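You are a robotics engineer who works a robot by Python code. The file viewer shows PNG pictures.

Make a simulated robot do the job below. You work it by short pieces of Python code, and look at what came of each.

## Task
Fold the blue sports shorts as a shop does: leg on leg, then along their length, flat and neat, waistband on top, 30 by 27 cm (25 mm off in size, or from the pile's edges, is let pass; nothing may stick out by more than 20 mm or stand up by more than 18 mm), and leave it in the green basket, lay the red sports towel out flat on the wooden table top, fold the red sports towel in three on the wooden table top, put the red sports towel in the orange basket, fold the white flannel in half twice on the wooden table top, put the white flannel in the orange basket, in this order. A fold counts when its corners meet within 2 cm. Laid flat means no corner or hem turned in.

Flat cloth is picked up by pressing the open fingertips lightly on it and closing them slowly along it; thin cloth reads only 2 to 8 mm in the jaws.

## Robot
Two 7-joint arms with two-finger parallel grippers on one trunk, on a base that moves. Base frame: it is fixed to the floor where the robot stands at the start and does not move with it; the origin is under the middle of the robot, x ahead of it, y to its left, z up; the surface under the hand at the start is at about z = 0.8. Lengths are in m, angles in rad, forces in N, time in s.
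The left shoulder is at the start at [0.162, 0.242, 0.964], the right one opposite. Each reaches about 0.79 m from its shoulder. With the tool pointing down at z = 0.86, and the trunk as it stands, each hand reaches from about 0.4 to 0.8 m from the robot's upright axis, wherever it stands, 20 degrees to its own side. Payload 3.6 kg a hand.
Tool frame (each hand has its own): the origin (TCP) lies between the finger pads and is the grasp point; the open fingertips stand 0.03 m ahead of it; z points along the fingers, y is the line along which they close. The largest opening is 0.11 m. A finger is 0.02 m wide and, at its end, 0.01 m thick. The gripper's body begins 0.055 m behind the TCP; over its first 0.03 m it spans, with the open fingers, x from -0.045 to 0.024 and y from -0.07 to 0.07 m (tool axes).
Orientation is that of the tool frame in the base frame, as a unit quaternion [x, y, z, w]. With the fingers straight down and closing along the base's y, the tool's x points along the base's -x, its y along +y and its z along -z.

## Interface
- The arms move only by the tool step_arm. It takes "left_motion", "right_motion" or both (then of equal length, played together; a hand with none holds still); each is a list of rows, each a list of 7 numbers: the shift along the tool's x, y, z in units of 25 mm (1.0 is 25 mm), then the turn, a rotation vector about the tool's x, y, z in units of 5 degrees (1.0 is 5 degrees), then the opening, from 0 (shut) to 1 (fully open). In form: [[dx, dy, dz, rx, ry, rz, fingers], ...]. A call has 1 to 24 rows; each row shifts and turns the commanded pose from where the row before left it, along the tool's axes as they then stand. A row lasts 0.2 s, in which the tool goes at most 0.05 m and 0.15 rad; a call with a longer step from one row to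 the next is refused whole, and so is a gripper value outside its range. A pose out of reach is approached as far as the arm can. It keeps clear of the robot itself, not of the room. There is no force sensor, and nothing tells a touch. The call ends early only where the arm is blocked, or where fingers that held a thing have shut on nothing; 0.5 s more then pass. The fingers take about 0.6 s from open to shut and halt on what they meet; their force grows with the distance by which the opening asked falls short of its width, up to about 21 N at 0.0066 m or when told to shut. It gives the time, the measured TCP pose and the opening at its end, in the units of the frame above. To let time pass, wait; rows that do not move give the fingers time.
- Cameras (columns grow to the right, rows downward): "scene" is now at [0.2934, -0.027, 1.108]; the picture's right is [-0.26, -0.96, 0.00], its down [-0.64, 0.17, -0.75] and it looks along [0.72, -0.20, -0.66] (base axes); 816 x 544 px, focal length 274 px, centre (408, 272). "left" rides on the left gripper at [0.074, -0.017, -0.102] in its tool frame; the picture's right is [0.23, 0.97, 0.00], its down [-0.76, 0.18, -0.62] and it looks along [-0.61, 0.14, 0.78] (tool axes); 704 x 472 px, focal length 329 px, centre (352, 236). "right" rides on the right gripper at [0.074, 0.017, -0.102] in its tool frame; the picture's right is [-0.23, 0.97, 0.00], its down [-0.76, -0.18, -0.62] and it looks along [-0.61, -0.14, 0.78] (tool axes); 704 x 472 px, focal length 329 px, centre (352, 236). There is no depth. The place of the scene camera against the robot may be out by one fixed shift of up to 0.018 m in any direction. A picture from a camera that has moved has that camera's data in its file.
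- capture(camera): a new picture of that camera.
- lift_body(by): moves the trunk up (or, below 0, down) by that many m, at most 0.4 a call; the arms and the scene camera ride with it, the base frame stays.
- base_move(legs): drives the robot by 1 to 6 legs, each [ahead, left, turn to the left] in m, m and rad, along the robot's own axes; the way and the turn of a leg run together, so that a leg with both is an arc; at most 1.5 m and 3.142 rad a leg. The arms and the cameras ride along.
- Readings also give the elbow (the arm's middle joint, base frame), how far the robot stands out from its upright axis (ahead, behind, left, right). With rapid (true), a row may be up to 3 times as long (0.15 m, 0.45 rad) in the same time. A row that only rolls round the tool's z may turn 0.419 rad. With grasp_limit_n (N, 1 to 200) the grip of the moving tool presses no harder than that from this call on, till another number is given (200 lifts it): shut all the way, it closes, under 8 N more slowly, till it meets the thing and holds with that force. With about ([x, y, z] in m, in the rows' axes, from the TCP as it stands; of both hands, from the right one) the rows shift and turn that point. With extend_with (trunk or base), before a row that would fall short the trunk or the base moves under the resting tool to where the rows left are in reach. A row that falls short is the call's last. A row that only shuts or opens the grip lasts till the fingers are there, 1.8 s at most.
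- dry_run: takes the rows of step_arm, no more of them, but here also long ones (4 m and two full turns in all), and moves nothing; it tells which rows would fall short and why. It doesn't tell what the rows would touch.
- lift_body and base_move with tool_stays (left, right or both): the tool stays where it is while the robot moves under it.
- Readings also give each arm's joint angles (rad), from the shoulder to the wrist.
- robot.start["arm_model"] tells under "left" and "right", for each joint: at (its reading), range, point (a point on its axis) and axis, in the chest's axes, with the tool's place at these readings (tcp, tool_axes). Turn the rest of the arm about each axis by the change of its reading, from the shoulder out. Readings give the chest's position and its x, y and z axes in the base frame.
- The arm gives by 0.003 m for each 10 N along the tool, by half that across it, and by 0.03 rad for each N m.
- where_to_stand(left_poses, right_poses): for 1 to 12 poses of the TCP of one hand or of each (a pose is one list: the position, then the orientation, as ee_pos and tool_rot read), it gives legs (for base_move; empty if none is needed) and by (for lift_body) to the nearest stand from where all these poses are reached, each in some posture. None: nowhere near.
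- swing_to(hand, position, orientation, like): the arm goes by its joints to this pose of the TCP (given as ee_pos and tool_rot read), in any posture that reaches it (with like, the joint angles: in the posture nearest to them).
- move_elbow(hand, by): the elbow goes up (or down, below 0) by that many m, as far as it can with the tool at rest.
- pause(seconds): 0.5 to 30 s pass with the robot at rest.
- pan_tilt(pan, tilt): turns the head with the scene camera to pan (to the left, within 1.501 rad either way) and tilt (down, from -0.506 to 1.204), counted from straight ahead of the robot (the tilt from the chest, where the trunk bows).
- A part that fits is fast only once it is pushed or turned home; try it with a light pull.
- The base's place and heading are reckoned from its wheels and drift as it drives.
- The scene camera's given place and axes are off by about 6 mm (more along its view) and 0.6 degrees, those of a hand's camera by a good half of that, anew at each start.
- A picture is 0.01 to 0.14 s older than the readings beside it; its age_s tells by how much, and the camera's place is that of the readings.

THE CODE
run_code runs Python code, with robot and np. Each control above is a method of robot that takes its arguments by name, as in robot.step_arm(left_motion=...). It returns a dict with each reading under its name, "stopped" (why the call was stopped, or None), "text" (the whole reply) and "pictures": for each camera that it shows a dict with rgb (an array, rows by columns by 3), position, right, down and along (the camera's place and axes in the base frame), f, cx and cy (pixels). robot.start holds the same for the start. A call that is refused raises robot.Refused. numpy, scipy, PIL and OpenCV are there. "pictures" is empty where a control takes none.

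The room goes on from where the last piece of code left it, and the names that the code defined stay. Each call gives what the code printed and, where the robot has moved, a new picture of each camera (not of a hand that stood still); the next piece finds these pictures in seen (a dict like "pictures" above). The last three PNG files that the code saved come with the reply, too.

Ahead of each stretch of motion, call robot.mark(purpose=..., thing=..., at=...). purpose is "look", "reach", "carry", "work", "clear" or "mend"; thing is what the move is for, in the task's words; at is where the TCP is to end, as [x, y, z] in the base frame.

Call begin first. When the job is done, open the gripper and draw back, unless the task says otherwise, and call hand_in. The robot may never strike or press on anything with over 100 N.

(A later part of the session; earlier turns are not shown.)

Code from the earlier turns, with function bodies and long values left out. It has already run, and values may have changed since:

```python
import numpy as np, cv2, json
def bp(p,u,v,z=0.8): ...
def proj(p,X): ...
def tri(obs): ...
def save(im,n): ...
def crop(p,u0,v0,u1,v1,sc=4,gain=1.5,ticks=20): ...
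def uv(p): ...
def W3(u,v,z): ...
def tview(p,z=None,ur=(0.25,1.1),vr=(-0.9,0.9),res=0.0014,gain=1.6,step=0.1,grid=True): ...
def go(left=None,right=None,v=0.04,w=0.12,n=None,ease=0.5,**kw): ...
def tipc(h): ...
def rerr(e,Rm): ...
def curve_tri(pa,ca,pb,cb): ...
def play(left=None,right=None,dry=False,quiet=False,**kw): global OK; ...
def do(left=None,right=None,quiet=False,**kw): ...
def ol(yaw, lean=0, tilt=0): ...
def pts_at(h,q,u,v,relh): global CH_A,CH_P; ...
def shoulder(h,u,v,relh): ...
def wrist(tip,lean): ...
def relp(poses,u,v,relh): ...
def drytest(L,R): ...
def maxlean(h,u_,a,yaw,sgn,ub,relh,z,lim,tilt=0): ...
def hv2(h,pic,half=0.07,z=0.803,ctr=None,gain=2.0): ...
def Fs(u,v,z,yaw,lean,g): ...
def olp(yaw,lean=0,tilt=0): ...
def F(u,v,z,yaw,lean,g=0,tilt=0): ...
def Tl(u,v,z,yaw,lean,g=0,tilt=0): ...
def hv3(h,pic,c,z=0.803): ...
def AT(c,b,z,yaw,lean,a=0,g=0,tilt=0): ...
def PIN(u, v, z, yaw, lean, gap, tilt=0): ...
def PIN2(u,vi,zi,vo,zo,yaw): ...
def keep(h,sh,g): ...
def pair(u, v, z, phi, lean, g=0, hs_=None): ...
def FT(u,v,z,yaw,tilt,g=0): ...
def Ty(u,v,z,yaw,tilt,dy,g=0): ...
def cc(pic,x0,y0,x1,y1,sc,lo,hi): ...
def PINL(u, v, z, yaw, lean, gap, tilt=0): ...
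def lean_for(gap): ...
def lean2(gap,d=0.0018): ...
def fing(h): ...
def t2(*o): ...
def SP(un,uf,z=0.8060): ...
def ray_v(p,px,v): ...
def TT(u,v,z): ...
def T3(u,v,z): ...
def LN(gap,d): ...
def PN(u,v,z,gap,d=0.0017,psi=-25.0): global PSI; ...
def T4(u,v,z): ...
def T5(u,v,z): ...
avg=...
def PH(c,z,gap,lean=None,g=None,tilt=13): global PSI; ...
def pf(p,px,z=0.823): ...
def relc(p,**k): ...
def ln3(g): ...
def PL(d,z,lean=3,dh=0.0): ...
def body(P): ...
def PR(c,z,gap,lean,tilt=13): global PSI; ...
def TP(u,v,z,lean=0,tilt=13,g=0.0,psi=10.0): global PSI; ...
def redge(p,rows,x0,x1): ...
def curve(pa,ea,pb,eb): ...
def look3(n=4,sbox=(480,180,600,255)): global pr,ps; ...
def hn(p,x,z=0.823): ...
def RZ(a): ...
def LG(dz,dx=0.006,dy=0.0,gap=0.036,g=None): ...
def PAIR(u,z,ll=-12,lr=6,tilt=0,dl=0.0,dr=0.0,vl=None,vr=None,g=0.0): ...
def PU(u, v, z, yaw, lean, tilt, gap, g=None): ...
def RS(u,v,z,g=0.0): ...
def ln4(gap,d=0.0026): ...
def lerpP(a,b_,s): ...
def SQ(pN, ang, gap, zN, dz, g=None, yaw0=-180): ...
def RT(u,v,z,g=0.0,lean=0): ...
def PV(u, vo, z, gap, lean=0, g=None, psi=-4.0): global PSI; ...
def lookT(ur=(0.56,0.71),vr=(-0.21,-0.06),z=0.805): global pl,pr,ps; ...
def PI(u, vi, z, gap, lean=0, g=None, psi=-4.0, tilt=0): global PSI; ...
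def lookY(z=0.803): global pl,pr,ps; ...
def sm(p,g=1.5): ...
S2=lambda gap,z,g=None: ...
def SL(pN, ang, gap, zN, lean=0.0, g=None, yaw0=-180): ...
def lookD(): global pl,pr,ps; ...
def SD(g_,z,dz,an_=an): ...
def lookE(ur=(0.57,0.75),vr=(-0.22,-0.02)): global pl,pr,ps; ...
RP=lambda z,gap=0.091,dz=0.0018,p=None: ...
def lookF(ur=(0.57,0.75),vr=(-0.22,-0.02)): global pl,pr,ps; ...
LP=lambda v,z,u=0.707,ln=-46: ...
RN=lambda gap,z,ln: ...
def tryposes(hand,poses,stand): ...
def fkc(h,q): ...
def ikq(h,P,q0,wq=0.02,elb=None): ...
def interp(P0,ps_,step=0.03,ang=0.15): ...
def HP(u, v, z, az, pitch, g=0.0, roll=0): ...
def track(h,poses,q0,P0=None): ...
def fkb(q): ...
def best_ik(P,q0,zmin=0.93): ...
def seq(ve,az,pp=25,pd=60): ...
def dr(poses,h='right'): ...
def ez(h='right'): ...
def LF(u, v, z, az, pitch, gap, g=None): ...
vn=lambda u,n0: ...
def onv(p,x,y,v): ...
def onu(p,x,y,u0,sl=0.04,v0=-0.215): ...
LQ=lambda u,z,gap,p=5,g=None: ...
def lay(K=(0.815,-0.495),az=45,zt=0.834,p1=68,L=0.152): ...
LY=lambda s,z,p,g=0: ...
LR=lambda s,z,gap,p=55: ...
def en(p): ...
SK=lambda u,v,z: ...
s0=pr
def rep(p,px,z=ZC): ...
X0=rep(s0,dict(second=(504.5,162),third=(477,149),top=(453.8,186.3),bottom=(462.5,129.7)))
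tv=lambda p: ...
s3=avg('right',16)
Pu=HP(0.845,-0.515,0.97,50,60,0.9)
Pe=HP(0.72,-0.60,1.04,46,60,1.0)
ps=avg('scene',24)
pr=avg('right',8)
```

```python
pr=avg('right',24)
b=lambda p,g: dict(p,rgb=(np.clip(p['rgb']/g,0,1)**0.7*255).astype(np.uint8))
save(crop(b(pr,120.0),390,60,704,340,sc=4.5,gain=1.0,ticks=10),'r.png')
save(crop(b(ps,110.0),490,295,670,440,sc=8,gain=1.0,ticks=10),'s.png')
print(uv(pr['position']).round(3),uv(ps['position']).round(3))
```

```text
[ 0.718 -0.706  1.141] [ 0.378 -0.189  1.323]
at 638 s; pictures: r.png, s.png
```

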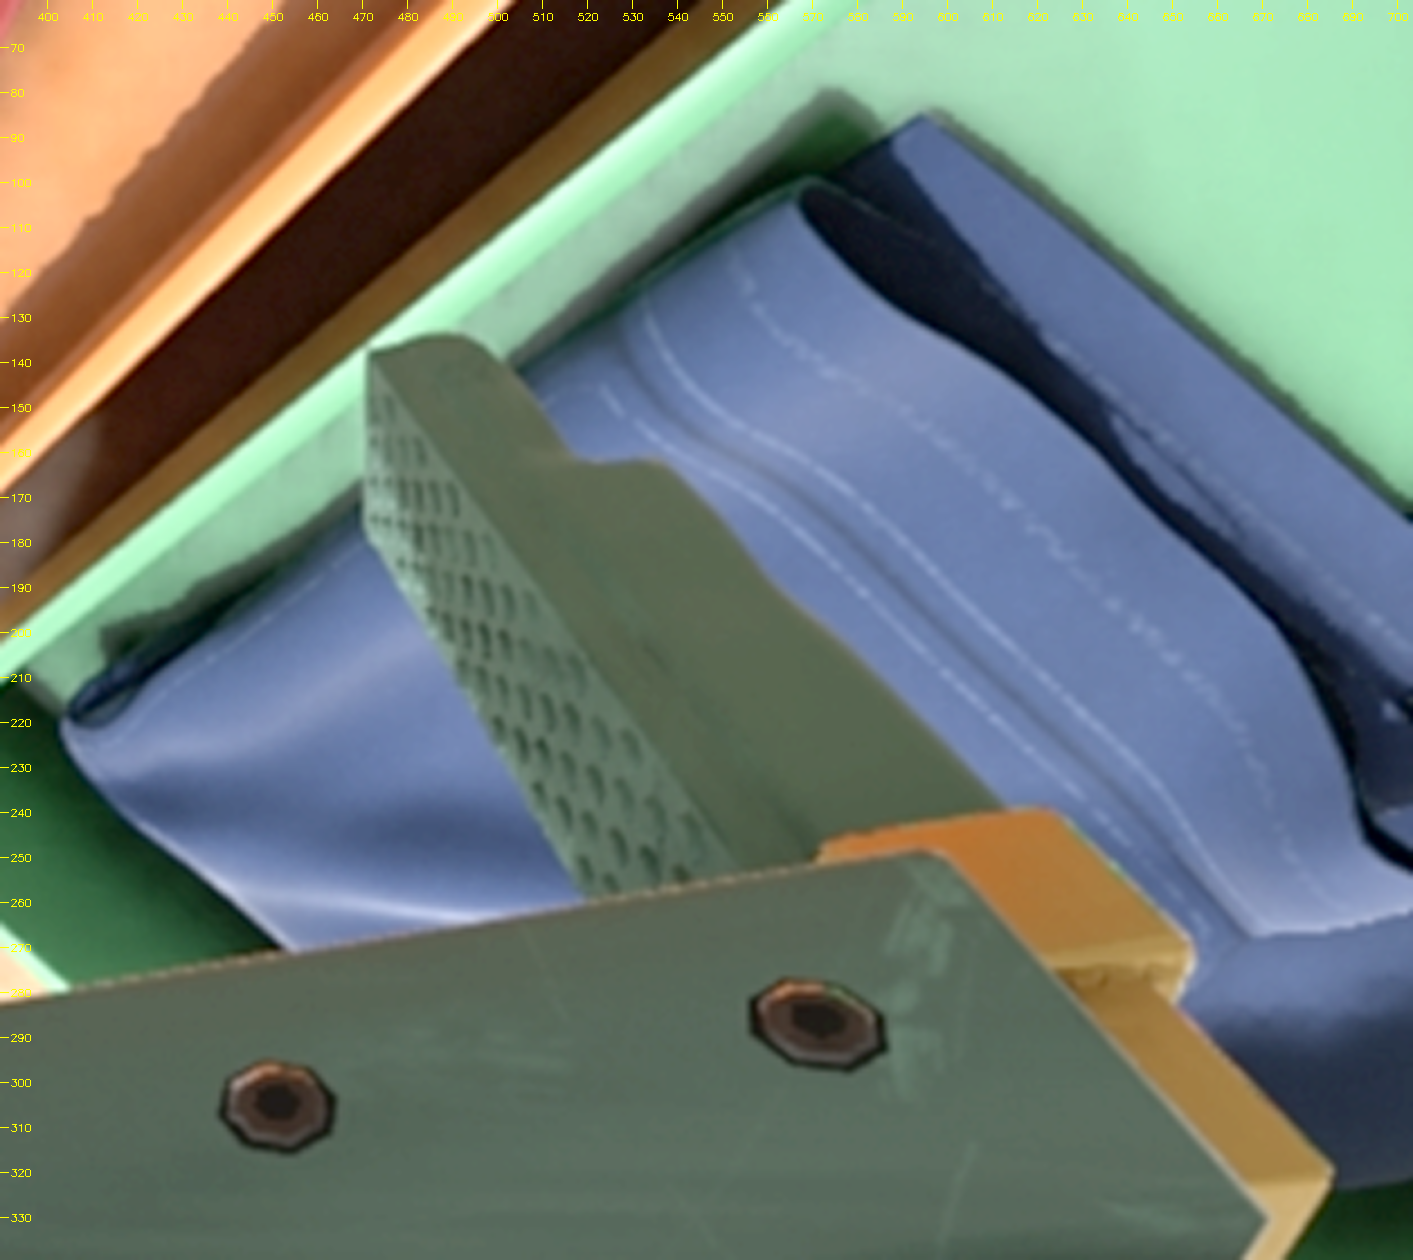

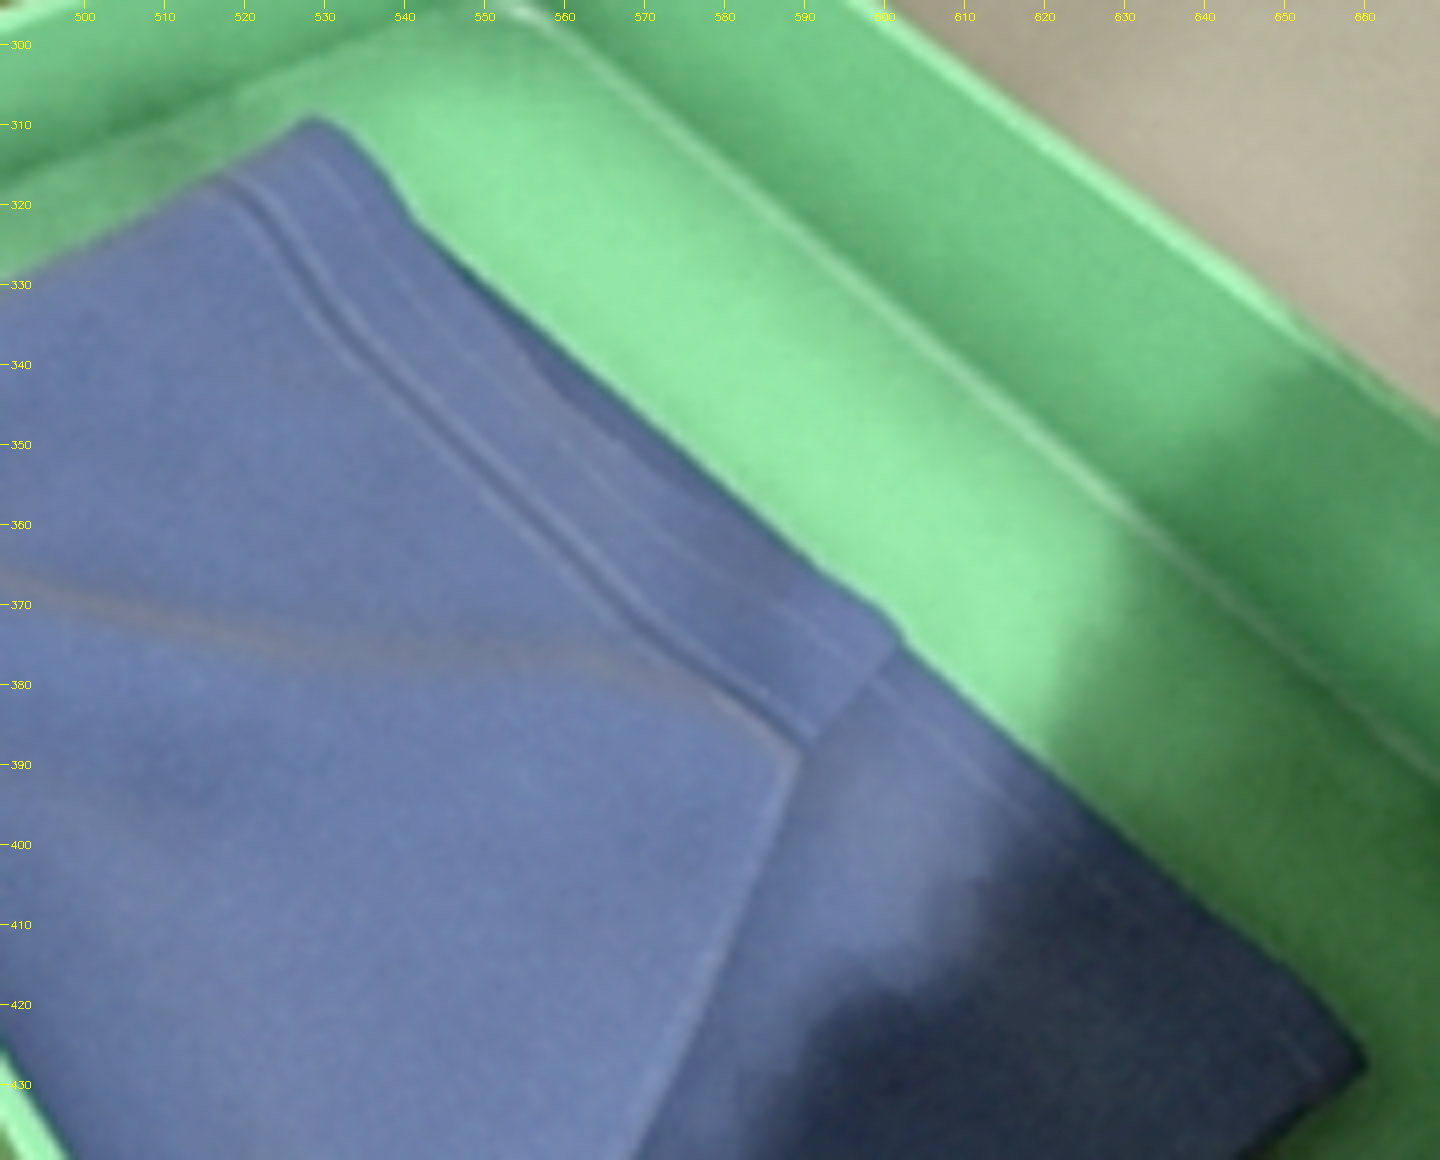

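```python
from scipy.interpolate import interp1d
seamS=np.array([(516,317),(522,321.5),(527,328),(533,336),(545,347.5),(557,359),(569,371.5),(580,380),(591,387.5)])
seamR=[(529,135),(535,149),(550,162),(565,171),(585,187),(605,207),(625,226),(645,245),(660,261)]
ts=np.linspace(0,1,300);cur=interp1d(np.linspace(0,1,len(seamS)),seamS,axis=0)(ts)
for a in seamR:
    best=min((tri([(pr,*a),(ps,*c)]) for c in cur),key=lambda r:sum(np.linalg.norm(x) for x in r[1]))
    print(a,uv(best[0]).round(3))
for n,a,c in[('band far corner',(567,102),(528.5,309.5)),('far-left corner',(403,222),(447,342)),('seam near end',(667,267),(591,387.5))]: print(n,t2((pr,*a),(ps,*c)))
print('leg hem',[uv(bp(pr,x,y,0.808)).round(3).tolist() for x,y in[(596,85),(650,130),(700,172)]],uv(bp(ps,660,427,0.81)).round(3))
print('band edge',[uv(bp(pr,x,y,z)).round(3).tolist() for x,y,z in[(567,102,0.83),(610,140,0.818),(650,175,0.818),(675,200,0.818),(695,245,0.828)]])
```

```text
(529, 135) [ 0.633 -0.58   0.826]
(535, 149) [ 0.624 -0.576  0.834]
(550, 162) [ 0.607 -0.577  0.835]
(565, 171) [ 0.589 -0.578  0.829]
(585, 187) [ 0.564 -0.579  0.825]
(605, 207) [ 0.538 -0.579  0.826]
(625, 226) [ 0.511 -0.579  0.826]
(645, 245) [ 0.483 -0.579  0.825]
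(660, 261) [ 0.464 -0.579  0.829]
band far corner (array([ 0.6357, -0.6186,  0.8283]), [array([6.2, 1.1]), array([-2. , -0.6])])
far-left corner (array([ 0.6434, -0.3998,  0.8346]), [array([3. , 0.7]), array([-1.6, -1.2])])
seam near end (array([ 0.4462, -0.5816,  0.8264]), [array([8.4, 3.7]), array([-4.3, -0.7])])
leg hem [[0.631, -0.632, 0.808], [0.574, -0.636, 0.808], [0.52, -0.64, 0.808]] [ 0.345 -0.644  0.81 ]
band edge [[0.64, -0.617, 0.83], [0.588, -0.616, 0.818], [0.543, -0.618, 0.818], [0.511, -0.618, 0.818], [0.469, -0.608, 0.828]]
at 638 s; pictures: none, as the robot has not moved
```

Request:
hand_in()

```text
Handed in.
```

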